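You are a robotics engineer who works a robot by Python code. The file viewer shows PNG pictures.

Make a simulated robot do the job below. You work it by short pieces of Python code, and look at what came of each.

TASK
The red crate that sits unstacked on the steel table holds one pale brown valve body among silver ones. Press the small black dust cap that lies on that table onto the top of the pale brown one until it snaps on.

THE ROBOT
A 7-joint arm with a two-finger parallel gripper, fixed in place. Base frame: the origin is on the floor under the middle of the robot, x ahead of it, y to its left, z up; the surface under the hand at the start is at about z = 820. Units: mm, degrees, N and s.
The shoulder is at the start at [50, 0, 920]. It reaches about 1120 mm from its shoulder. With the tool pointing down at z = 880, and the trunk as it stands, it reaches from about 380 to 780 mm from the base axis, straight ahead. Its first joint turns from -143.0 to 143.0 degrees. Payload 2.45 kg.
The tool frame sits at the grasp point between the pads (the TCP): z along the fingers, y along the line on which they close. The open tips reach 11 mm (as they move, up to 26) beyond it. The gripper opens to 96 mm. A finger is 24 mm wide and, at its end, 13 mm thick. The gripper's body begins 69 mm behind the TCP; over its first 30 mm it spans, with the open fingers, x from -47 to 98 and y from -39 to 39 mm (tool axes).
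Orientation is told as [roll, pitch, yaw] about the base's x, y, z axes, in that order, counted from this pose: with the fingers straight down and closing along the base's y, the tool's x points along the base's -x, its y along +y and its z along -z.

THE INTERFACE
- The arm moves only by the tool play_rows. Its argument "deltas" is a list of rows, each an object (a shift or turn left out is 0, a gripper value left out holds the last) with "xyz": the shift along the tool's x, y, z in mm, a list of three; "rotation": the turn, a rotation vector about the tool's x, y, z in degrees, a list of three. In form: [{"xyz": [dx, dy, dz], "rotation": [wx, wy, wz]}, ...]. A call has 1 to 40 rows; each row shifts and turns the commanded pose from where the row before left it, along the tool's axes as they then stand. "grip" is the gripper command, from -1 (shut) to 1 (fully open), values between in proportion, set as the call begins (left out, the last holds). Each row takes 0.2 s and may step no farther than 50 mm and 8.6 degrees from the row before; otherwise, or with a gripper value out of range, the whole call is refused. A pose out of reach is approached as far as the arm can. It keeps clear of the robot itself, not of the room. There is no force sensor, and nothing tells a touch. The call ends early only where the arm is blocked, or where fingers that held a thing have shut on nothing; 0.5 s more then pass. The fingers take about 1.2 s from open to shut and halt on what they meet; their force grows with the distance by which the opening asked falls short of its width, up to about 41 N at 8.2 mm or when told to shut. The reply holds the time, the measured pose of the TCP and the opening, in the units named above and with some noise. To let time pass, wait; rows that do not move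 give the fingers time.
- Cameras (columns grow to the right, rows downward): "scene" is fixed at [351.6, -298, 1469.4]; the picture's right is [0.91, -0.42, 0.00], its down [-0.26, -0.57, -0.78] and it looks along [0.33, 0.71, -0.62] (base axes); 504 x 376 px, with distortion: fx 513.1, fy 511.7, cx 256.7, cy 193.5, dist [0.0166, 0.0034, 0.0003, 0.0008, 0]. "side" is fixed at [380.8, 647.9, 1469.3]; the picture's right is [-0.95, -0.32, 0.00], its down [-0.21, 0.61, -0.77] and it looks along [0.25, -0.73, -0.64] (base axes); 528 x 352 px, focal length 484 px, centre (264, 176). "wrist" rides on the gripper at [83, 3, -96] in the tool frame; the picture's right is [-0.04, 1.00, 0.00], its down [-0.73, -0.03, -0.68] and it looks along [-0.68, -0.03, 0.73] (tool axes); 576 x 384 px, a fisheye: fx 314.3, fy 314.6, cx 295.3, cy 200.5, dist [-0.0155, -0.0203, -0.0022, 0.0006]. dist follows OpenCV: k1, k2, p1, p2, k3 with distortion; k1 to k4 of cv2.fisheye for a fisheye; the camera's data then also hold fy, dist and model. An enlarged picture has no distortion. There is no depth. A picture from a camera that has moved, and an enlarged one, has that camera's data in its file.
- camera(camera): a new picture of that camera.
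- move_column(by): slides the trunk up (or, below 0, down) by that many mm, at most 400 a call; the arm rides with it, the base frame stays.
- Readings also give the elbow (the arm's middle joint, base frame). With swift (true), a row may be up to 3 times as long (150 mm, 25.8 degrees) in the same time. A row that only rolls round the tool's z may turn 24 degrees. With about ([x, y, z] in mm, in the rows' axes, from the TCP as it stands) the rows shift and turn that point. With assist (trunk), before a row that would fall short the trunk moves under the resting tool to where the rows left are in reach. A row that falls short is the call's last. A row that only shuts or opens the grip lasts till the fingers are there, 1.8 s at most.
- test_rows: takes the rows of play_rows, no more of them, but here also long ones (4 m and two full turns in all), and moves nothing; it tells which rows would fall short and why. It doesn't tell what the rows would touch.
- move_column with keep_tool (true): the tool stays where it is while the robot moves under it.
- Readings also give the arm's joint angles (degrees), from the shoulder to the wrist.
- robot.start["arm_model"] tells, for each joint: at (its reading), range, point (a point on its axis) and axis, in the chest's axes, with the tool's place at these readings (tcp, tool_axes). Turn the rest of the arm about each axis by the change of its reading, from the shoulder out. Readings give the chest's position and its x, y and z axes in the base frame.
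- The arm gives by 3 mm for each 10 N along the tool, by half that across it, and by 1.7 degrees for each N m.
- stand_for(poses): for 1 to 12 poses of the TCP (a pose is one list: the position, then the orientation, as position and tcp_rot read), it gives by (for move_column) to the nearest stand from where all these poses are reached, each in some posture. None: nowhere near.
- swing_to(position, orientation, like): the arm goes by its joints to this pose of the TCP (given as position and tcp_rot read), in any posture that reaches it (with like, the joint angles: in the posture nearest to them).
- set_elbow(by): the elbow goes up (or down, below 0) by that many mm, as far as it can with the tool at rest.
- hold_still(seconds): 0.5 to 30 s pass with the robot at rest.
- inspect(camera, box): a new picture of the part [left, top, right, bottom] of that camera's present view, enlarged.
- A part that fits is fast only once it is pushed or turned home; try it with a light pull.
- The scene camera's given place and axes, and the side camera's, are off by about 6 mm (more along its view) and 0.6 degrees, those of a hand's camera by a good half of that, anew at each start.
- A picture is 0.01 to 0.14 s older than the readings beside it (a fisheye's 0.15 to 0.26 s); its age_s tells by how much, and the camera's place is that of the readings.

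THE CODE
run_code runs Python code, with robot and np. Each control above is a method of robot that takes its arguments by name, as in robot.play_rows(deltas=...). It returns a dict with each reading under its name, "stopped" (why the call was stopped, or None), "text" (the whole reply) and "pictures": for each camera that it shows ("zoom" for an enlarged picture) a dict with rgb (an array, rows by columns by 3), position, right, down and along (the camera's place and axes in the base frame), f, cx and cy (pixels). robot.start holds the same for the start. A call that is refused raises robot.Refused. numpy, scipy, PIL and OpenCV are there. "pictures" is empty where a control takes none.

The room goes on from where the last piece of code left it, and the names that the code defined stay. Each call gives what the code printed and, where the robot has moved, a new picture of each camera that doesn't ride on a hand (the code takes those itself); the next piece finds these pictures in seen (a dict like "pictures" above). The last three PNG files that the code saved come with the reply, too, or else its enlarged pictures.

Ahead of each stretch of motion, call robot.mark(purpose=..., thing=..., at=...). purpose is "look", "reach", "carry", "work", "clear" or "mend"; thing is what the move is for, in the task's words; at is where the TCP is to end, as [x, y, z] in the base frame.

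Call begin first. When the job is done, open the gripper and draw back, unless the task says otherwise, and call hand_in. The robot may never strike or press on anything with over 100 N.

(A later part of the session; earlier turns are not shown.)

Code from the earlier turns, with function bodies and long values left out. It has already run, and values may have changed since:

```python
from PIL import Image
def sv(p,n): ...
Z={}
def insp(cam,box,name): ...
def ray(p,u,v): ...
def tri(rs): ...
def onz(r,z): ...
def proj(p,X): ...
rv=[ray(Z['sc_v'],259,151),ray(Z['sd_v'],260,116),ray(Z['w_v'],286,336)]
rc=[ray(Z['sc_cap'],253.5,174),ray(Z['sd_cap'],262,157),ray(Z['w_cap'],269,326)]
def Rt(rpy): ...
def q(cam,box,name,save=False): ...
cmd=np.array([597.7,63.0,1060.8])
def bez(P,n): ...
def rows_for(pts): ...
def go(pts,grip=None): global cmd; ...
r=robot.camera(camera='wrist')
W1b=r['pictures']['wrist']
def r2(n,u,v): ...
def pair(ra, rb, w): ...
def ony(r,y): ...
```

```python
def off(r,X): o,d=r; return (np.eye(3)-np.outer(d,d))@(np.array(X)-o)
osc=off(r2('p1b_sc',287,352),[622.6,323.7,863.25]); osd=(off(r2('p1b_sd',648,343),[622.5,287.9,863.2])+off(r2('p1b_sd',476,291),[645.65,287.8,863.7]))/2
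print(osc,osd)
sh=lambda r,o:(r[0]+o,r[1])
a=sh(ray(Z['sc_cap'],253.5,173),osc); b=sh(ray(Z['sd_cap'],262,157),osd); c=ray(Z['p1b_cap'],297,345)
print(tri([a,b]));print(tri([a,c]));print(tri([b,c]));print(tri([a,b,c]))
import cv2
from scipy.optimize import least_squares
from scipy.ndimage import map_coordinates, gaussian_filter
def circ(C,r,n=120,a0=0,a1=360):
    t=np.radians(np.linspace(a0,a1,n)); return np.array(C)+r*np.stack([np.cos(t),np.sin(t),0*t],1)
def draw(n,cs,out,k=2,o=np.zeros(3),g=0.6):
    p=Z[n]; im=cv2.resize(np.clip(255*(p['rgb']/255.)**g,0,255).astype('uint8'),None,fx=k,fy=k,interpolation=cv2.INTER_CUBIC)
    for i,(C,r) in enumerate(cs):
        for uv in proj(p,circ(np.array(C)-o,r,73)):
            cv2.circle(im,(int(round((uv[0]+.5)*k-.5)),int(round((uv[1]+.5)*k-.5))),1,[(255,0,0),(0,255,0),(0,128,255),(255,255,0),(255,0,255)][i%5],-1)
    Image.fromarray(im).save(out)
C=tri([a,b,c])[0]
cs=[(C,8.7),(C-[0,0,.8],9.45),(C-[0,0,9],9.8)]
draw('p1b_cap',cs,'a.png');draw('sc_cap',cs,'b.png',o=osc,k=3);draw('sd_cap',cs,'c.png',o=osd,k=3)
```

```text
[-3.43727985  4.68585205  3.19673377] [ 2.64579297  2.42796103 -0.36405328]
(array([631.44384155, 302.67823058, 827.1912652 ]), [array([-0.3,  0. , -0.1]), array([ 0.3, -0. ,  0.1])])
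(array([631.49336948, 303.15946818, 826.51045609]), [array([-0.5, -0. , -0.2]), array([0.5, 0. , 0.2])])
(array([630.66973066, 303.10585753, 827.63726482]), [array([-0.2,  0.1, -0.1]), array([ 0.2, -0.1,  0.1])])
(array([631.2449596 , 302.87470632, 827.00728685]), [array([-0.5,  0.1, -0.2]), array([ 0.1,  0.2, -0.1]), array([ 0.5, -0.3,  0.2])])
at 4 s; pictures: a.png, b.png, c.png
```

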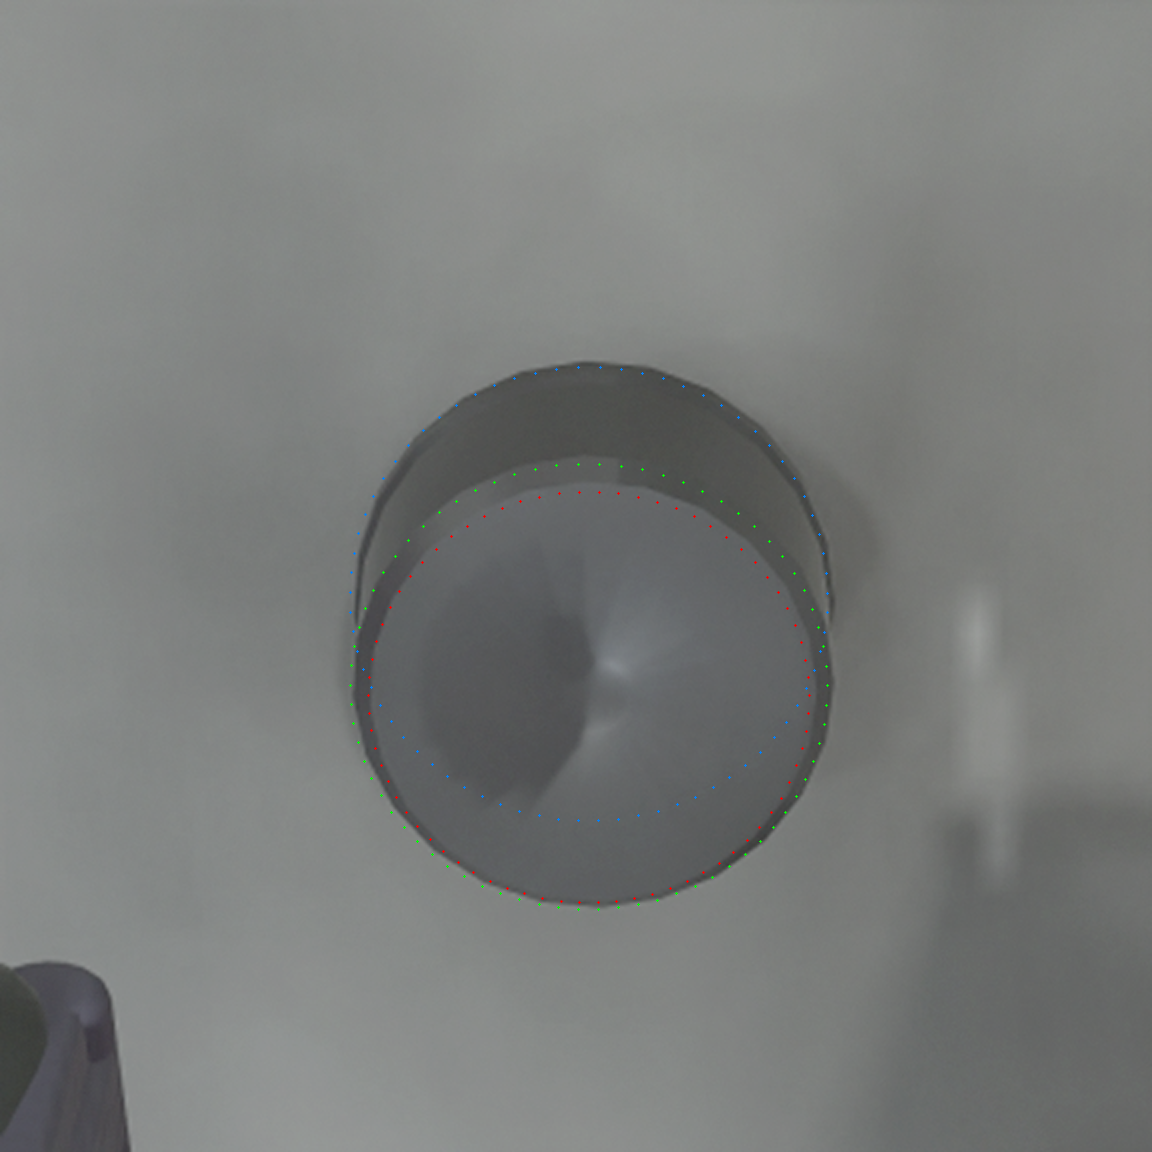

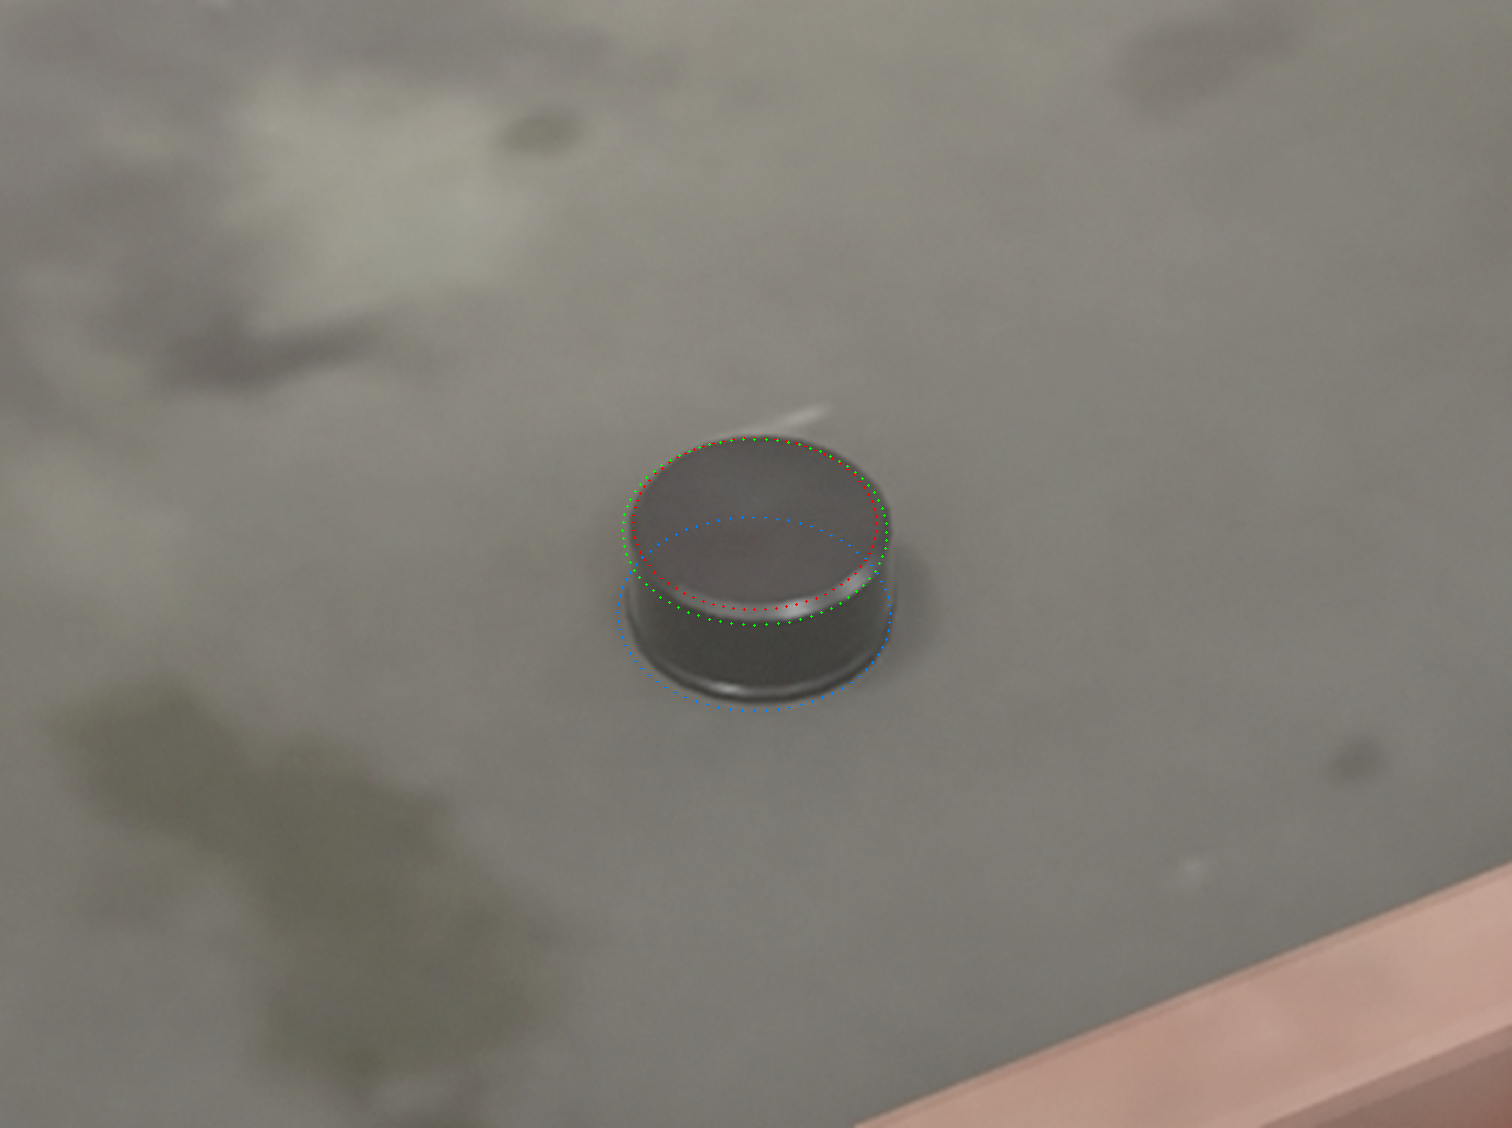

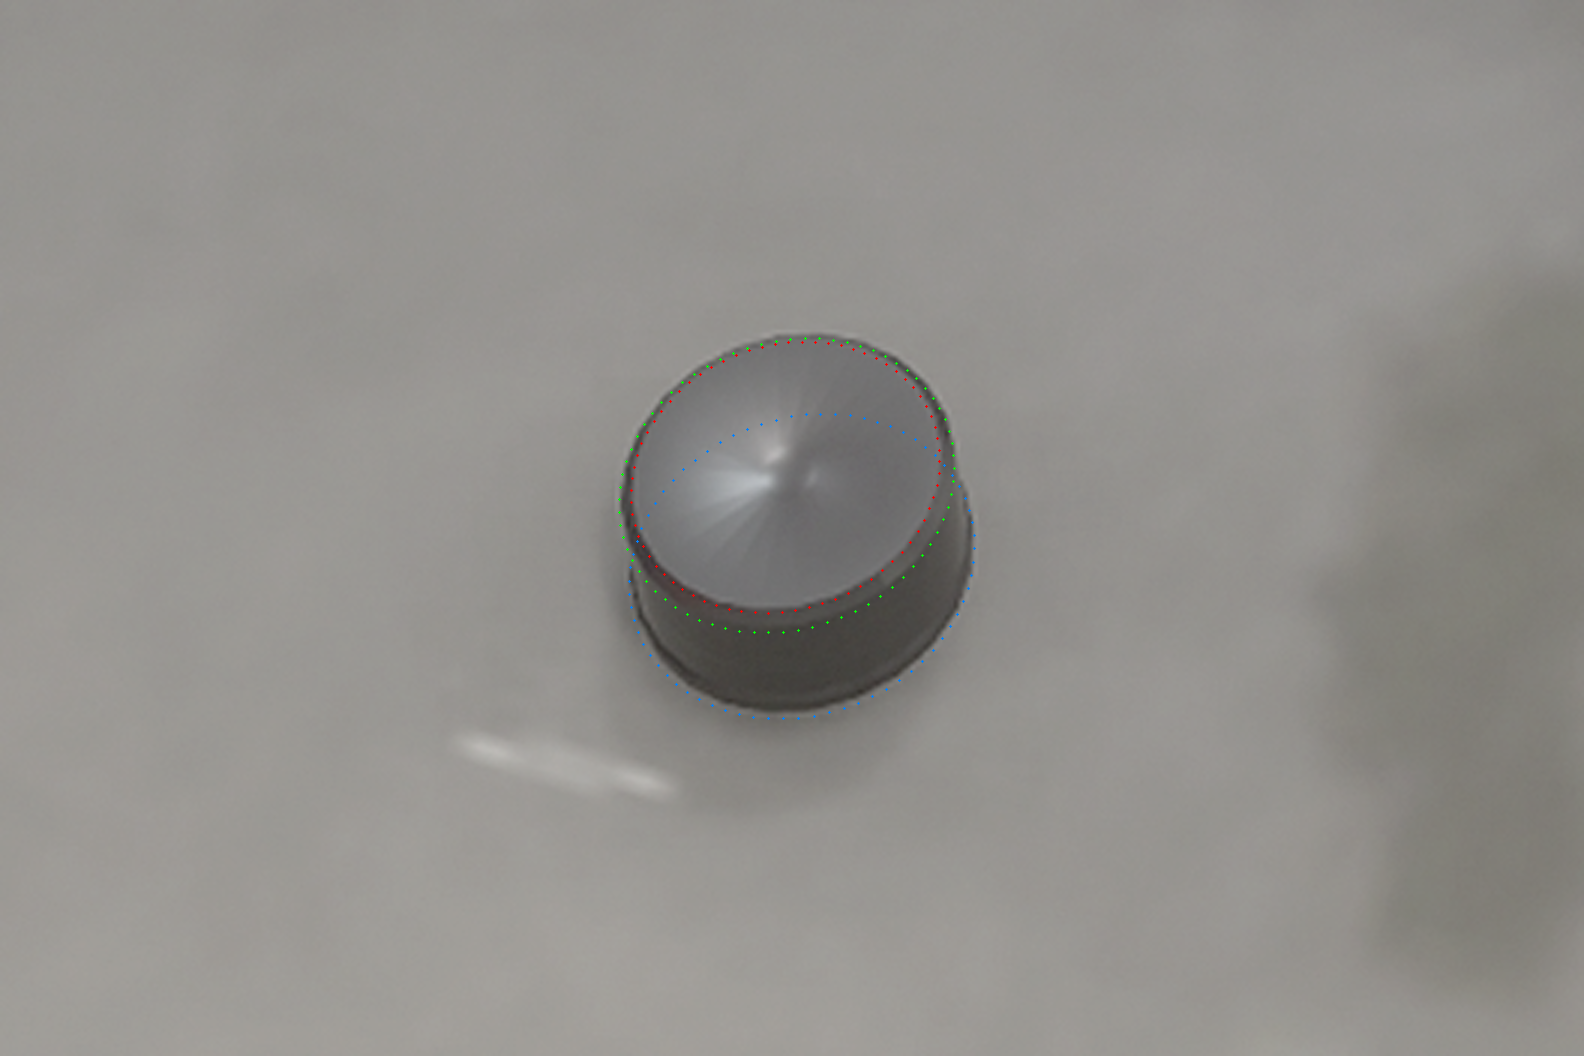

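```python
T=cmd+np.array([-3.1,-2.65,-42.6])
robot.mark(purpose='reach',thing='small black dust cap',at=[float(a) for a in T])
pts=list(bez([cmd,[T[0],T[1],cmd[2]-15],[T[0],T[1],cmd[2]-25],T],6))+[T,T]
r=go(pts)
insp('wrist',[250,100,350,200],'p2_w')
insp('scene',[240,222,290,262],'p2_sc')
insp('side',[153,310,213,350],'p2_sd')
def big(n,k=2,g=0.6):
    im=Image.fromarray(np.clip(255*(Z[n]['rgb']/255.)**g,0,255).astype('uint8')); im.resize((im.width*k,im.height*k),Image.BICUBIC).save(n+'.png')
for n in ['p2_w','p2_sc','p2_sd']: big(n)
```

```text
cmd [627.9  297.35 847.4 ]
time_s: 5.3
position: [629.1, 298.6, 847.9]
tcp_rot: [0.0, 0.1, 0.0]
width: 35.8
joint angles: [-1.4, 20.8, -19.2, 10.6, 17.7, 23.6, 30.5]
elbow: [454.8, 194.1, 1215.2]
joints allow a turn about the tool's z of: [140.0, -210.0]
trunk travel left (down, up): [-580.0, 60.0]
chest position: [-0.1, -0.0, 1004.9]
chest axes: [[1.0, 0.0, -0.0001], [0.0, 1.0, -0.0002], [0.0001, 0.0002, 1.0]]
p2_w {'position': array([547. , 302.8, 943.5]), 'right': array([0.0396, 0.9993, 0.    ]), 'down': array([ 0.7343, -0.0292,  0.6783]), 'along': array([ 0.6777, -0.0268, -0.7348]), 'f': 1728.2, 'cx': 260.0, 'cy': 578.9, 'age_s': 0.219, 'rgb': (576, 576, 3)}
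p2_sc {'position': array([ 351.6, -298. , 1469.4]), 'right': array([ 0.9093, -0.4161,  0.    ]), 'down': array([-0.2586, -0.5651, -0.7834]), 'along': array([ 0.326 ,  0.7124, -0.6215]), 'f': 4818.8, 'cx': 173.8, 'cy': -268.3, 'age_s': 0.12, 'rgb': (376, 504, 3)}
p2_sd {'position': array([ 380.8,  647.9, 1469.3]), 'right': array([-0.9461, -0.3238,  0.    ]), 'down': array([-0.2074,  0.6061, -0.7679]), 'along': array([ 0.2486, -0.7265, -0.6406]), 'f': 4255.3, 'cx': 976.8, 'cy': -1179.2, 'age_s': 0.105, 'rgb': (352, 528, 3)}
at 5 s; pictures: scene, side, p2_w.png, p2_sc.png, p2_sd.png
```

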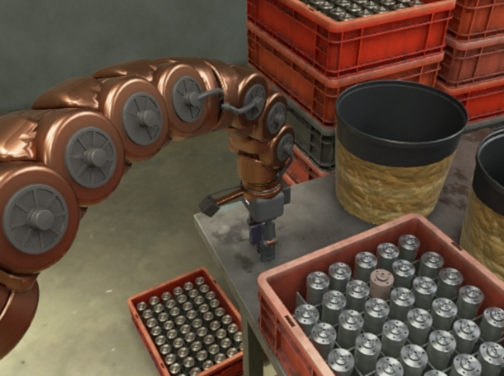

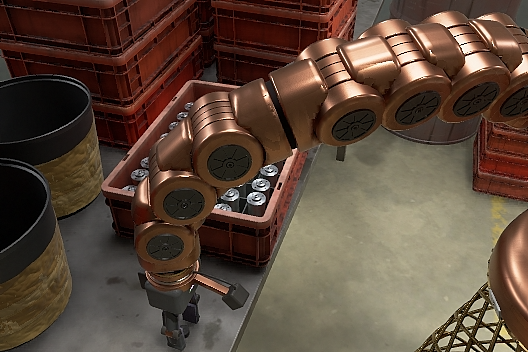

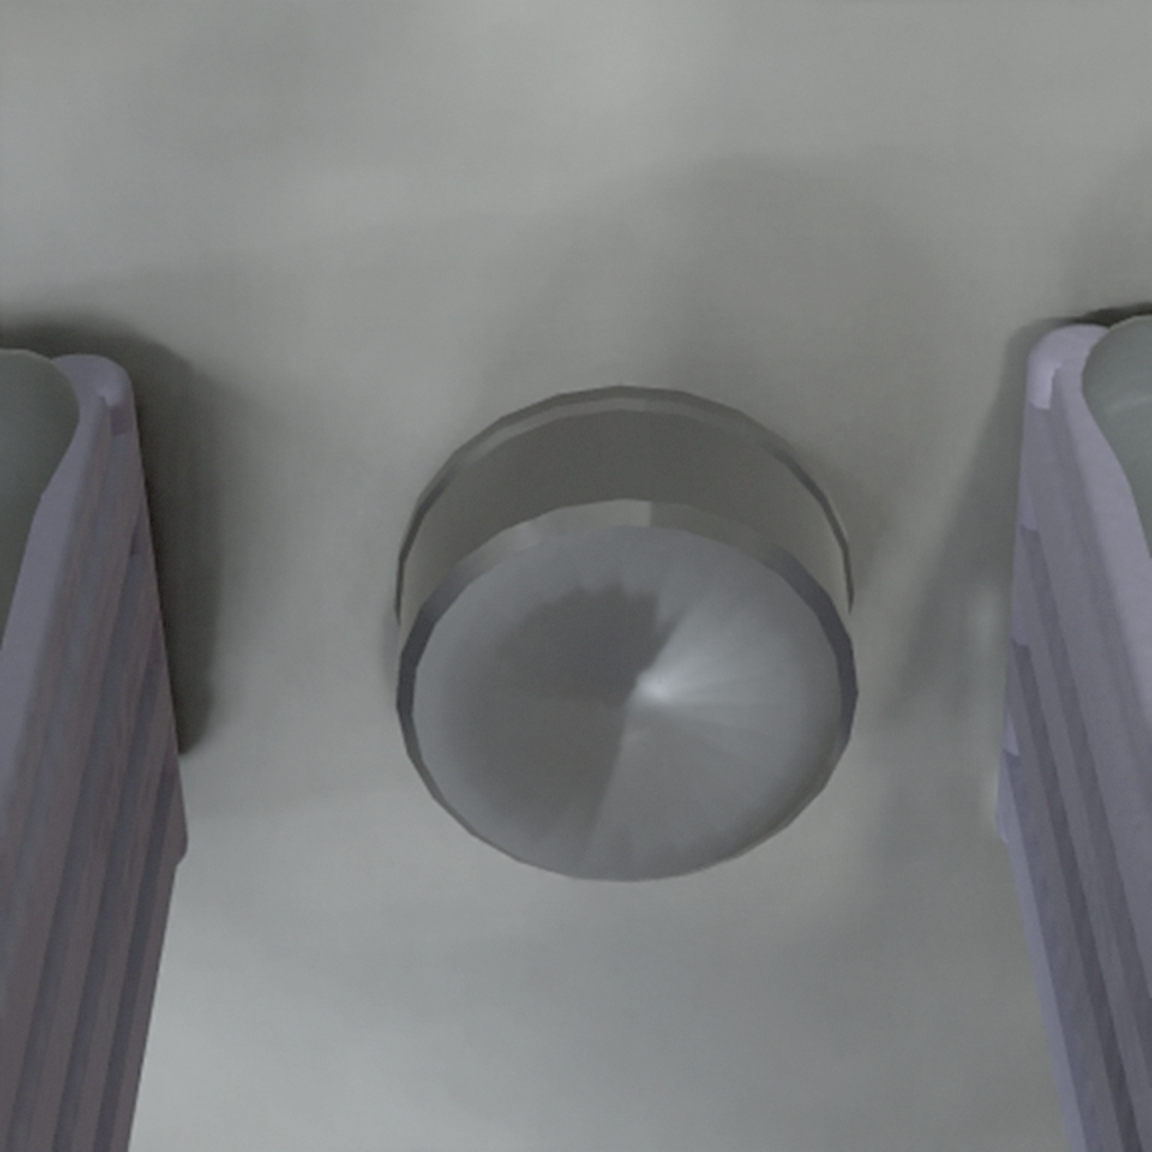

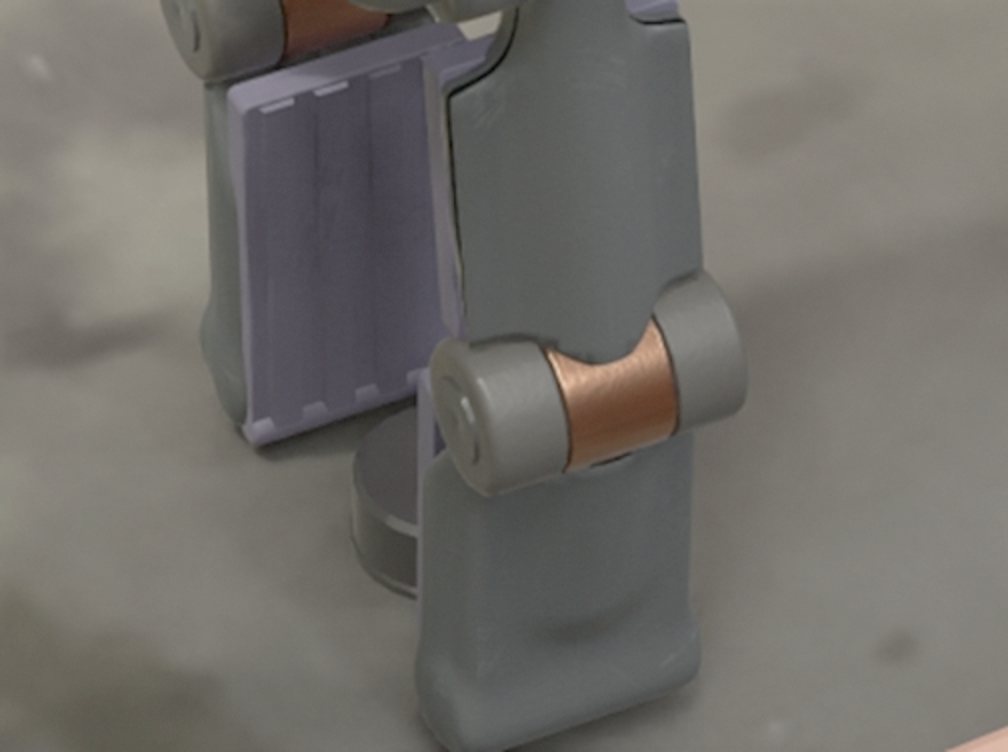

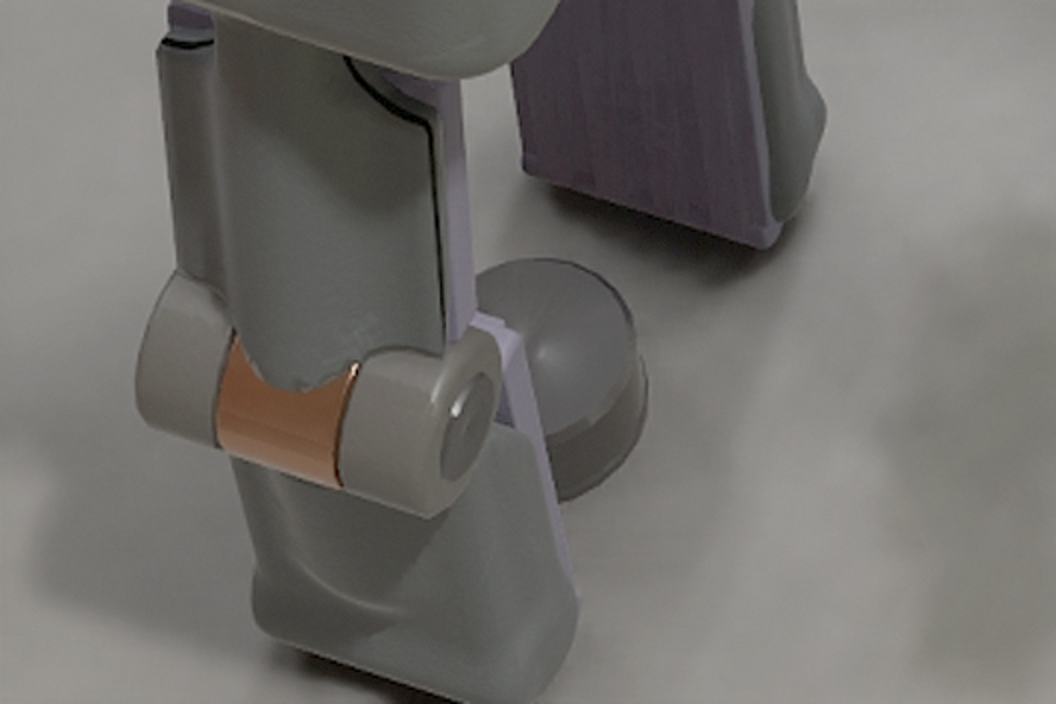

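```python
def edges(n,C,r,a0,a1,na=40,w=8,sig=1.2,sign=0,Rm=None):
    p=Z[n]; g=gaussian_filter((p['rgb'].astype(float)/255)**0.6,(sig,sig,0))
    t=np.radians(np.linspace(a0,a1,na)); e=np.stack([np.cos(t),np.sin(t),0*t],1); tg=np.stack([-np.sin(t),np.cos(t),0*t],1)
    if Rm is not None: e=e@Rm.T; tg=tg@Rm.T
    P=proj(p,np.array(C)+r*e); Tn=proj(p,np.array(C)+r*e+0.01*tg)-P; Tn/=np.linalg.norm(Tn,axis=1)[:,None]
    N=np.stack([Tn[:,1],-Tn[:,0]],1); out=proj(p,np.array(C)+(r+.1)*e)-P; N*=np.sign((N*out).sum(1))[:,None]
    s=np.arange(-w,w+.01,0.25); res=[]
    for a,b in zip(P,N):
        xy=a+s[:,None]*b
        if xy.min()<1 or xy[:,0].max()>g.shape[1]-2 or xy[:,1].max()>g.shape[0]-2: continue
        v=np.stack([map_coordinates(g[...,c],[xy[:,1],xy[:,0]],order=1) for c in range(3)],1); d=gaussian_filter(np.gradient(v,axis=0),(2,0))
        m=np.linalg.norm(d,axis=1) if sign==0 else sign*d.sum(1)
        i=m.argmax()
        if 0<i<len(s)-1: res.append(xy[i])
    return np.array(res)
def cres(p,E,C,r,Rm=None):
    # pixel distance of edge points to projected circle
    t=np.radians(np.arange(0,360,1.)); e=np.stack([np.cos(t),np.sin(t),0*t],1)
    if Rm is not None: e=e@Rm.T
    P=proj(p,np.array(C)+r*e); i=((E[:,None]-P[None])**2).sum(2).argmin(1)
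    Tn=P[(i+1)%360]-P[i-1]; Tn/=np.linalg.norm(Tn,axis=1)[:,None]
    return (E-P[i])[:,0]*Tn[:,1]-(E-P[i])[:,1]*Tn[:,0]
print(tri([ray(Z['p1b_cap'],297,345),r2('p2_w',627,705)]))
C1=onz(ray(Z['p1b_cap'],297,348),827.3); C2=onz(r2('p2_w',627,712),827.3); print(C1,C2)
print('scene tip',ony(sh(r2('p2_sc',254,447),osc),323.7-3.5))
print('side tips',ony(sh(r2('p2_sd',768,250),osd),287.9-3.5),ony(sh(r2('p2_sd',524,171),osd),287.8-3.5))
draw('p1b_cap',[(C1,8.75),(C1-[0,0,.7],9.45),(C1-[0,0,8.6],9.8)],'a.png')
draw('p2_w',[(C2,8.75),(C2-[0,0,.7],9.45),(C2-[0,0,8.6],9.8)],'b.png')
```

```text
(array([633.1578952 , 303.50003059, 821.81126308]), [array([-0.1,  0.5, -0. ]), array([ 0.1, -0.5,  0. ])])
[630.78088197 303.14226621 827.3       ] [629.53205077 303.8966338  827.3       ]
scene tip [618.91218703 320.2        819.41824322]
side tips [617.40980786 284.4        822.26659629] [640.8259352 284.3       822.5846025]
at 5 s; pictures: a.png, b.png
```

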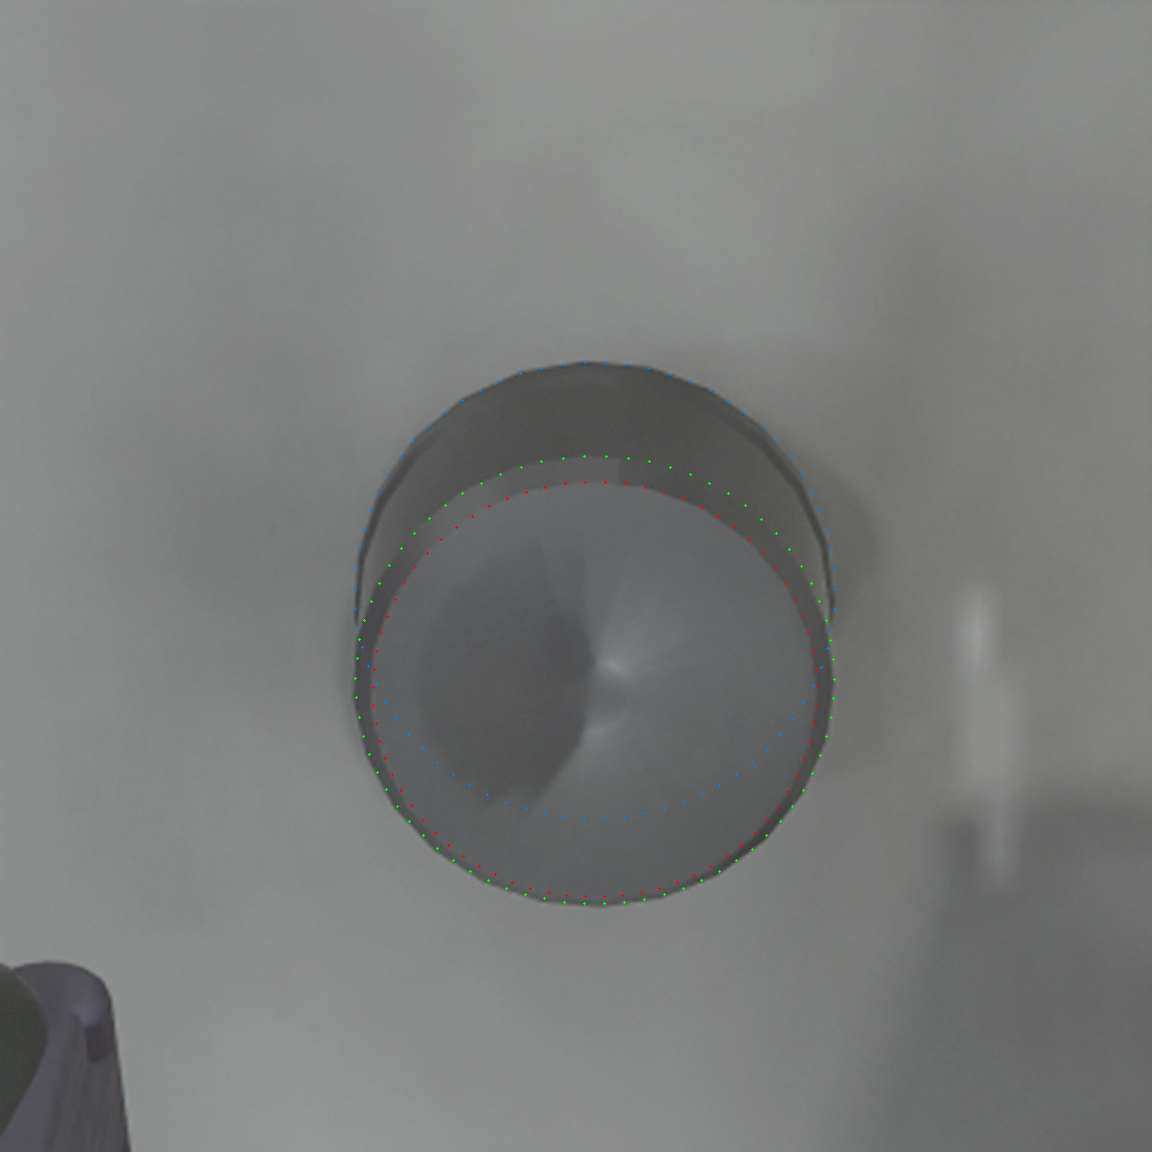

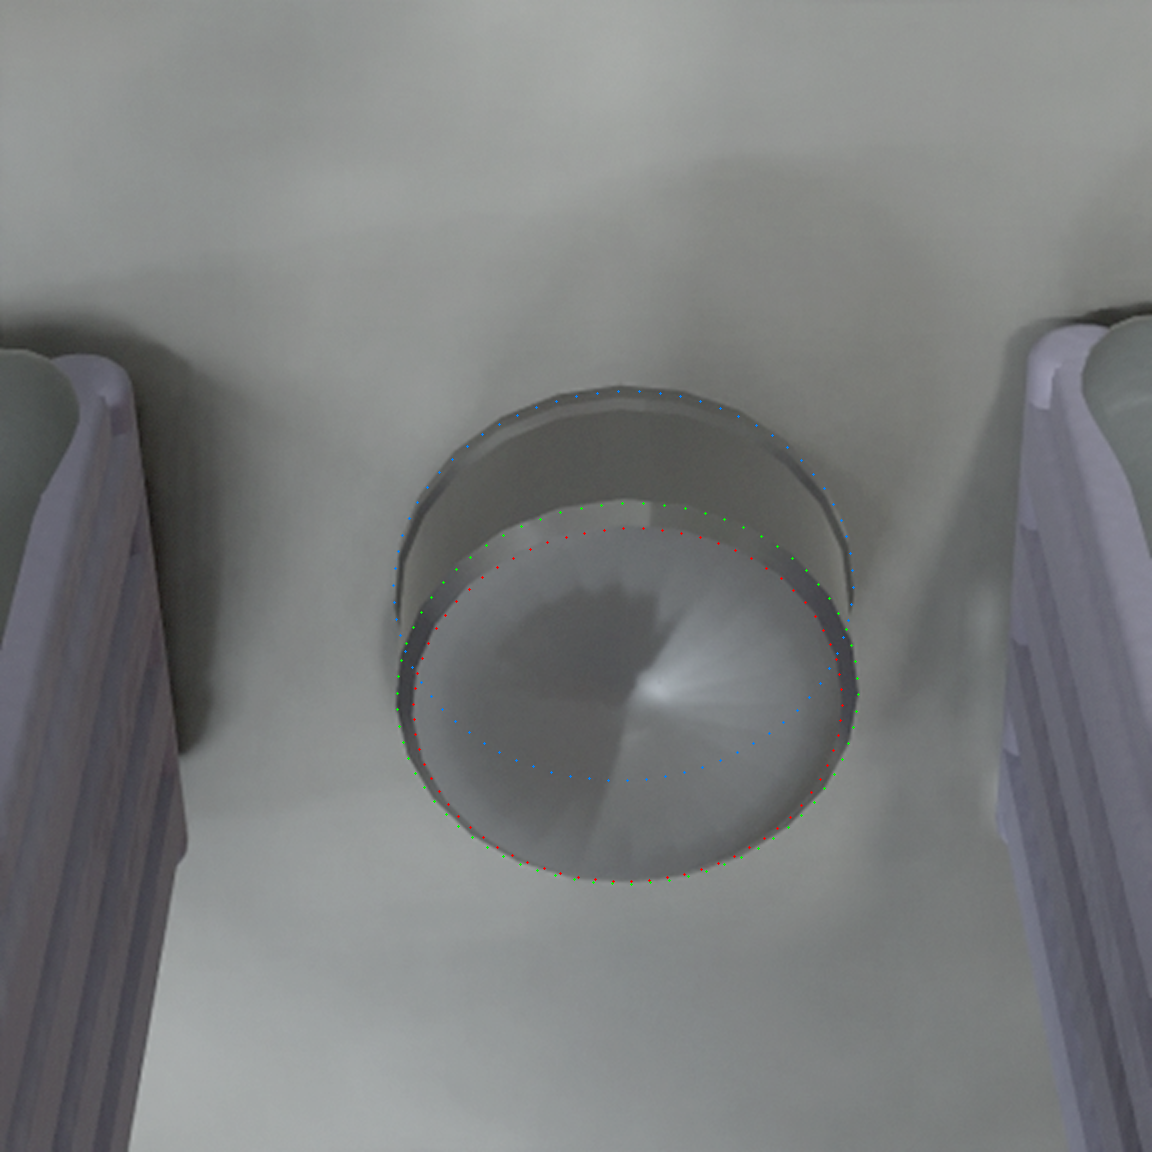

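```python
r=go([cmd],grip=-1)
insp('wrist',[250,100,350,200],'p3_w')
insp('scene',[240,222,290,262],'p3_sc')
insp('side',[153,310,213,350],'p3_sd')
for n in ['p3_w','p3_sc','p3_sd']: big(n)
```

```text
cmd [627.9  297.35 847.4 ]
time_s: 6.2
position: [629.1, 298.8, 847.8]
tcp_rot: [0.0, 0.1, 0.0]
width: 20.7
joint angles: [-1.4, 20.9, -19.2, 10.6, 17.6, 23.6, 30.5]
elbow: [455.3, 197.5, 1211.3]
joints allow a turn about the tool's z of: [140.0, -210.0]
trunk travel left (down, up): [-580.0, 60.0]
chest position: [-0.2, -0.0, 1004.9]
chest axes: [[1.0, 0.0, 0.0], [0.0, 1.0, -0.0002], [0.0, 0.0002, 1.0]]
p3_w {'position': array([547.1, 303. , 943.5]), 'right': array([ 3.960e-02,  9.993e-01, -2.000e-04]), 'down': array([ 0.7342, -0.029 ,  0.6783]), 'along': array([ 0.6778, -0.027 , -0.7347]), 'f': 1728.2, 'cx': 260.0, 'cy': 578.9, 'age_s': 0.235, 'rgb': (576, 576, 3)}
p3_sc {'position': array([ 351.6, -298. , 1469.4]), 'right': array([ 0.9093, -0.4161,  0.    ]), 'down': array([-0.2586, -0.5651, -0.7834]), 'along': array([ 0.326 ,  0.7124, -0.6215]), 'f': 4818.8, 'cx': 173.8, 'cy': -268.3, 'age_s': 0.069, 'rgb': (376, 504, 3)}
p3_sd {'position': array([ 380.8,  647.9, 1469.3]), 'right': array([-0.9461, -0.3238,  0.    ]), 'down': array([-0.2074,  0.6061, -0.7679]), 'along': array([ 0.2486, -0.7265, -0.6406]), 'f': 4255.3, 'cx': 976.8, 'cy': -1179.2, 'age_s': 0.121, 'rgb': (352, 528, 3)}
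at 6 s; pictures: scene, side, p3_w.png, p3_sc.png, p3_sd.png
```

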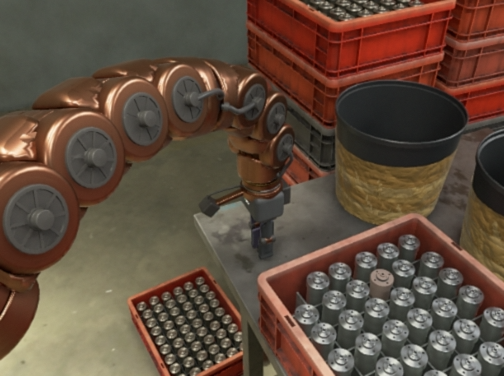

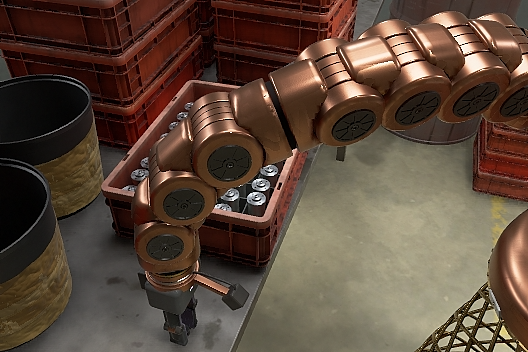

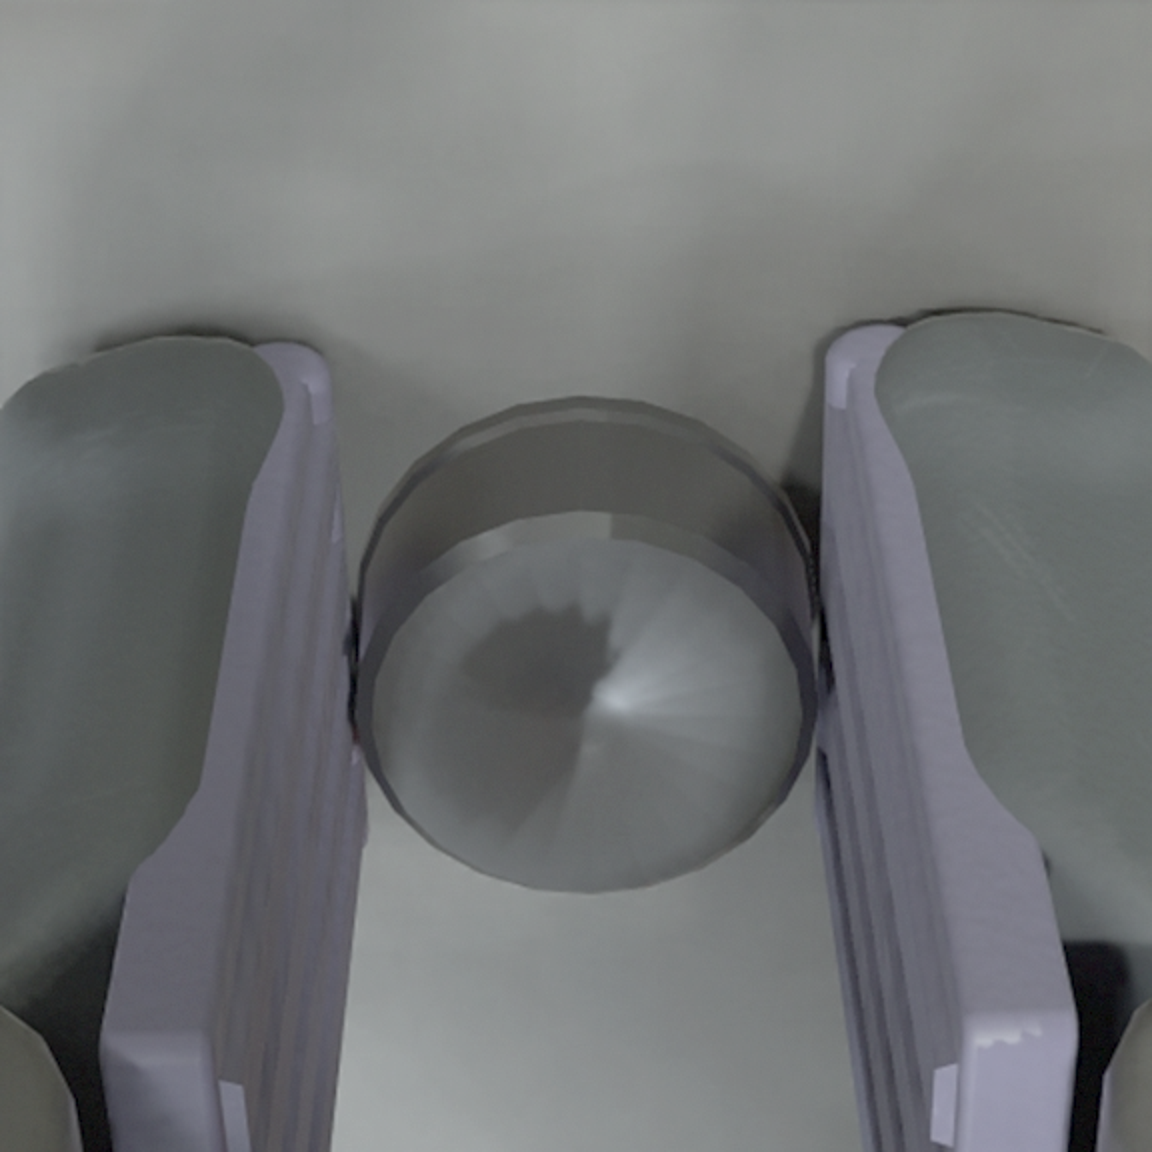

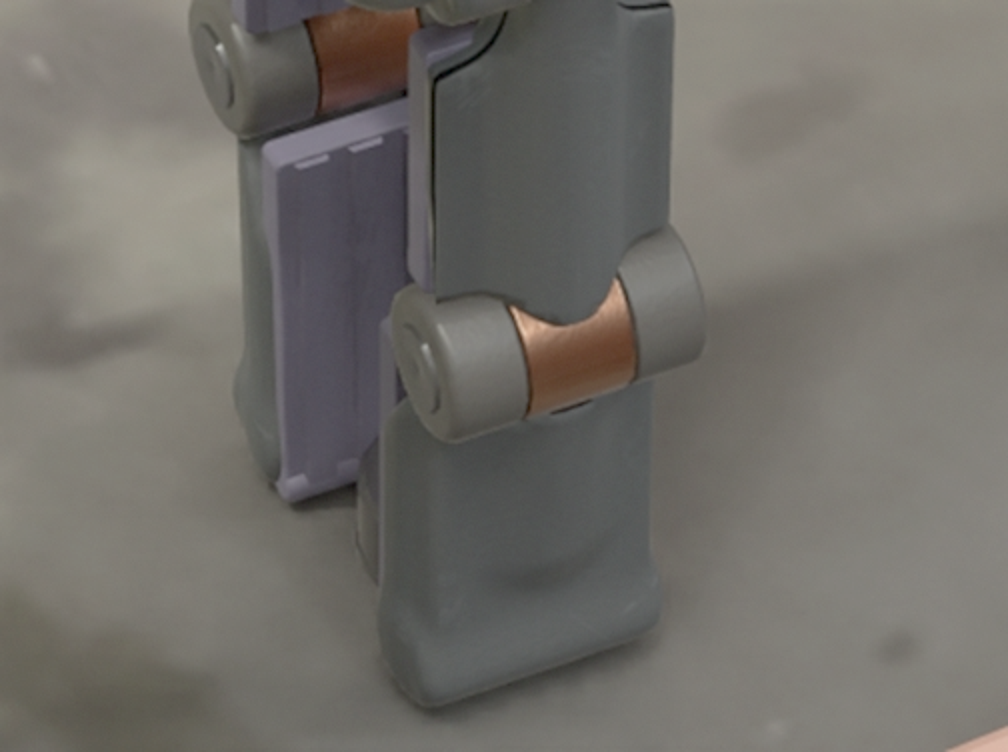

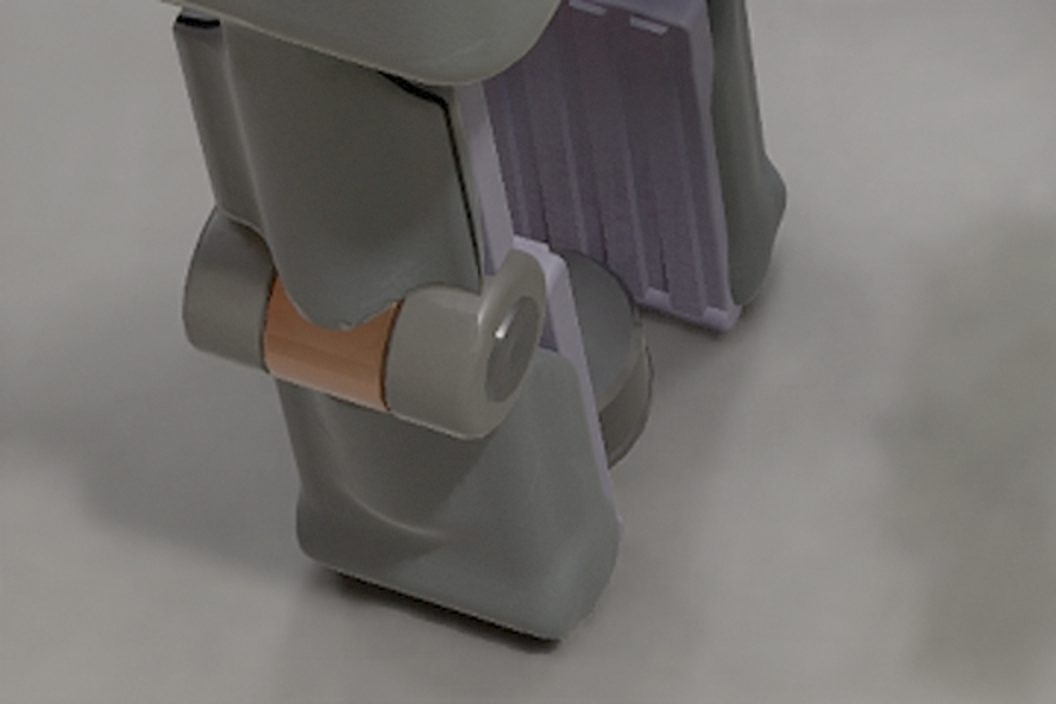

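```python
V=tri([sh(rv[0],osc),sh(rv[1],osd),rv[2]]);print(V)
T=np.array([V[0][0]-0.5,V[0][1]-3.7,982.])
pts=list(bez([cmd,[cmd[0],cmd[1],1010],[650,250,1040],[T[0],T[1],1040],T],16))+[T,T]
print(np.round(pts)); print(robot.test_rows(deltas=rows_for(pts))['text'])
robot.mark(purpose='carry',thing='small black dust cap',at=[float(T[0]),float(T[1]),950.])
r=go(pts)
insp('wrist',[235,55,365,200],'p4_w')
insp('scene',[345,235,425,305],'p4_sc')
insp('side',[140,140,220,210],'p4_sd')
for n in ['p4_w','p4_sc','p4_sd']: big(n)
```

```text
(array([723.12008921,  91.54950933, 921.05735712]), [array([-0.9, -0.7, -1.1]), array([ 0.6, -0.4,  0.8]), array([0.3, 1.1, 0.3])])
[[ 628.  297.  852.]
 [ 628.  297.  863.]
 [ 628.  296.  881.]
 [ 629.  294.  905.]
 [ 632.  289.  932.]
 [ 636.  279.  961.]
 [ 644.  262.  987.]
 [ 656.  237. 1007.]
 [ 669.  207. 1019.]
 [ 682.  178. 1023.]
 [ 695.  149. 1022.]
 [ 706.  125. 1017.]
 [ 715.  105. 1008.]
 [ 721.   92.  997.]
 [ 722.   88.  986.]
 [ 723.   88.  982.]
 [ 723.   88.  982.]
 [ 723.   88.  982.]]
every row is in reach
cmd [722.62008921  87.84950933 982.        ]
time_s: 9.9
position: [724.0, 88.0, 982.2]
tcp_rot: [0.0, 0.0, 0.0]
width: 20.7
joint angles: [11.1, 20.8, -12.0, 5.0, 11.0, 31.9, 11.7]
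elbow: [500.6, 41.7, 1268.3]
joints allow a turn about the tool's z of: [160.0, -190.0]
trunk travel left (down, up): [-580.0, 60.0]
chest position: [-0.1, -0.1, 1005.2]
chest axes: [[1.0, 0.0, -0.0001], [0.0, 1.0, -0.0001], [0.0001, 0.0001, 1.0]]
p4_w {'position': array([ 641.7,   92.4, 1079.7]), 'right': array([ 4.140e-02,  9.992e-01, -1.000e-04]), 'down': array([ 0.7345, -0.0304,  0.6779]), 'along': array([ 0.6773, -0.0282, -0.7353]), 'f': 1130.9, 'cx': 268.4, 'cy': 577.8, 'age_s': 0.231, 'rgb': (576, 576, 3)}
p4_sc {'position': array([ 351.6, -298. , 1469.4]), 'right': array([ 0.9093, -0.4161,  0.    ]), 'down': array([-0.2586, -0.5651, -0.7834]), 'along': array([ 0.326 ,  0.7124, -0.6215]), 'f': 2754.4, 'cx': -435.1, 'cy': -222.8, 'age_s': 0.099, 'rgb': (376, 504, 3)}
p4_sd {'position': array([ 380.8,  647.9, 1469.3]), 'right': array([-0.9461, -0.3238,  0.    ]), 'down': array([-0.2074,  0.6061, -0.7679]), 'along': array([ 0.2486, -0.7265, -0.6406]), 'f': 2431.6, 'cx': 686.4, 'cy': 181.0, 'age_s': 0.084, 'rgb': (352, 528, 3)}
at 10 s; pictures: scene, side, p4_w.png, p4_sc.png, p4_sd.png
```

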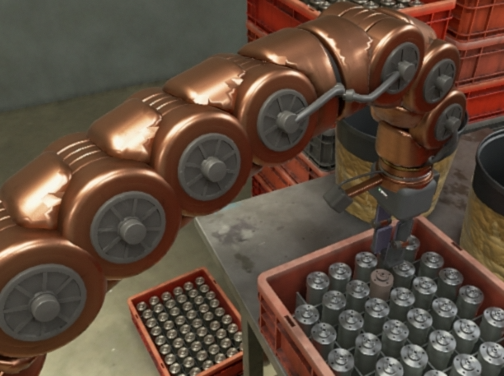

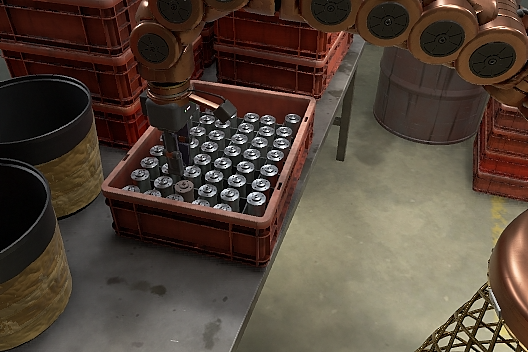

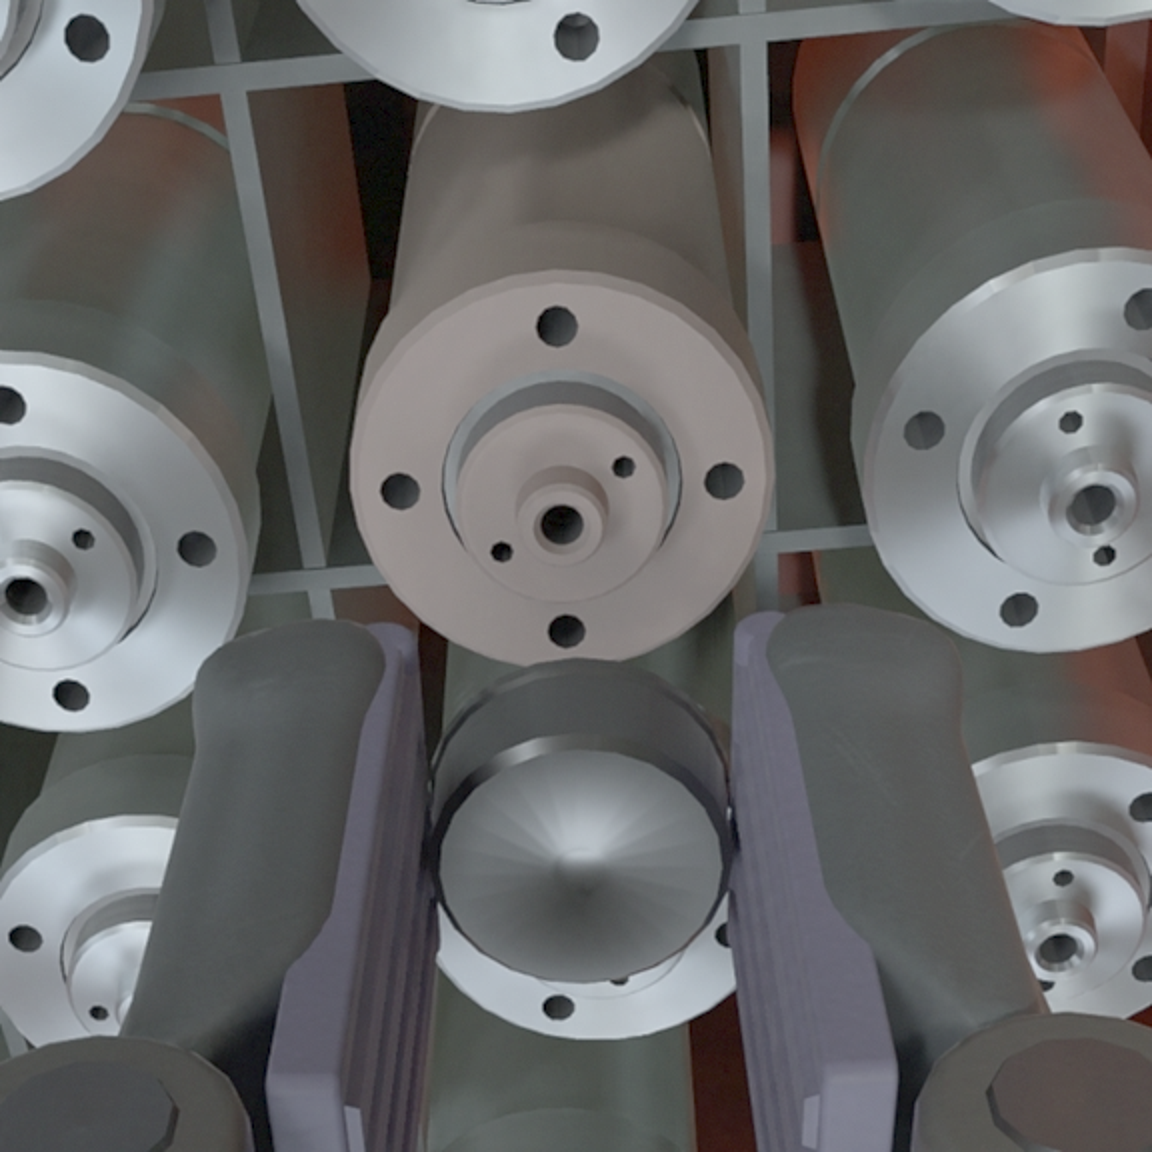

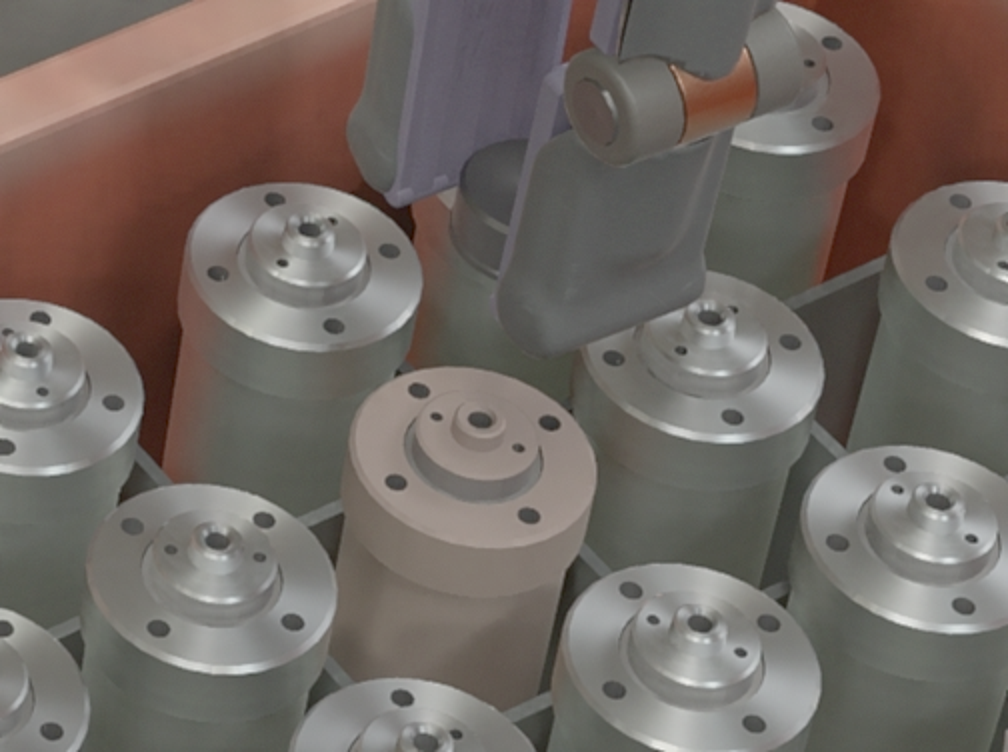

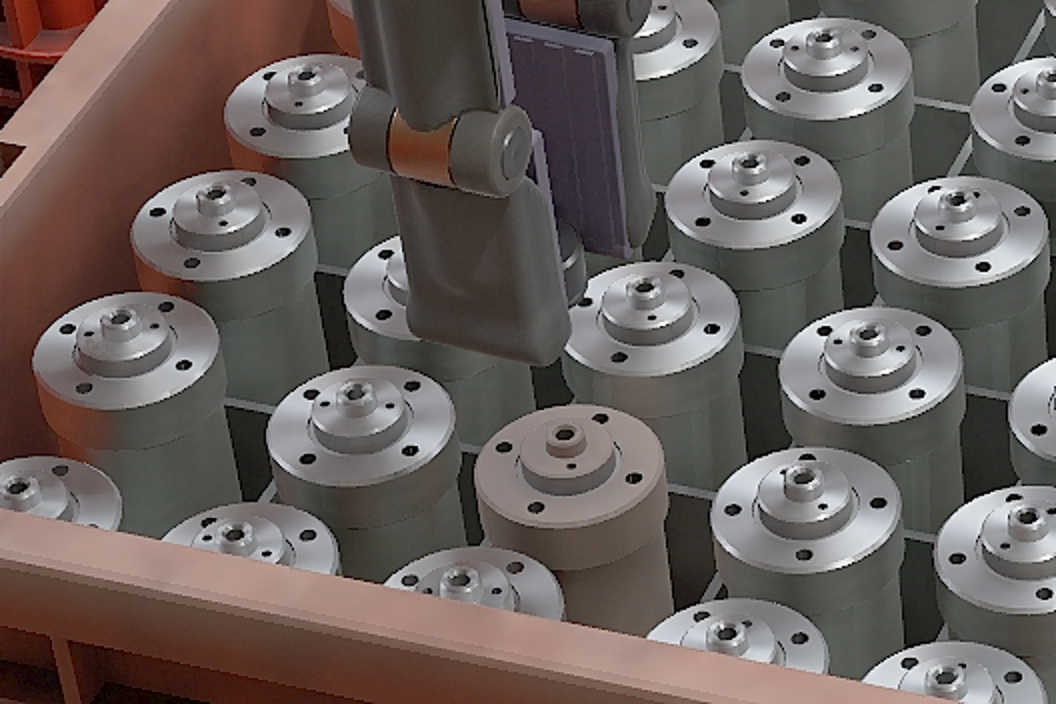

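```python
q('wrist',[250,100,350,200],'p4_c'); q('wrist',[250,60,346,156],'p4_v')
q('scene',[360,240,410,298],'p4_sc6'); q('side',[160,152,210,200],'p4_sd6')
for n,k in [('p4_c',2),('p4_sc6',3),('p4_sd6',3)]: big(n,k); print(Z[n]['f'])
```

```text
1728.2
3324.0
3546.1
at 10 s; pictures: p4_c.png, p4_sc6.png, p4_sd6.png
```

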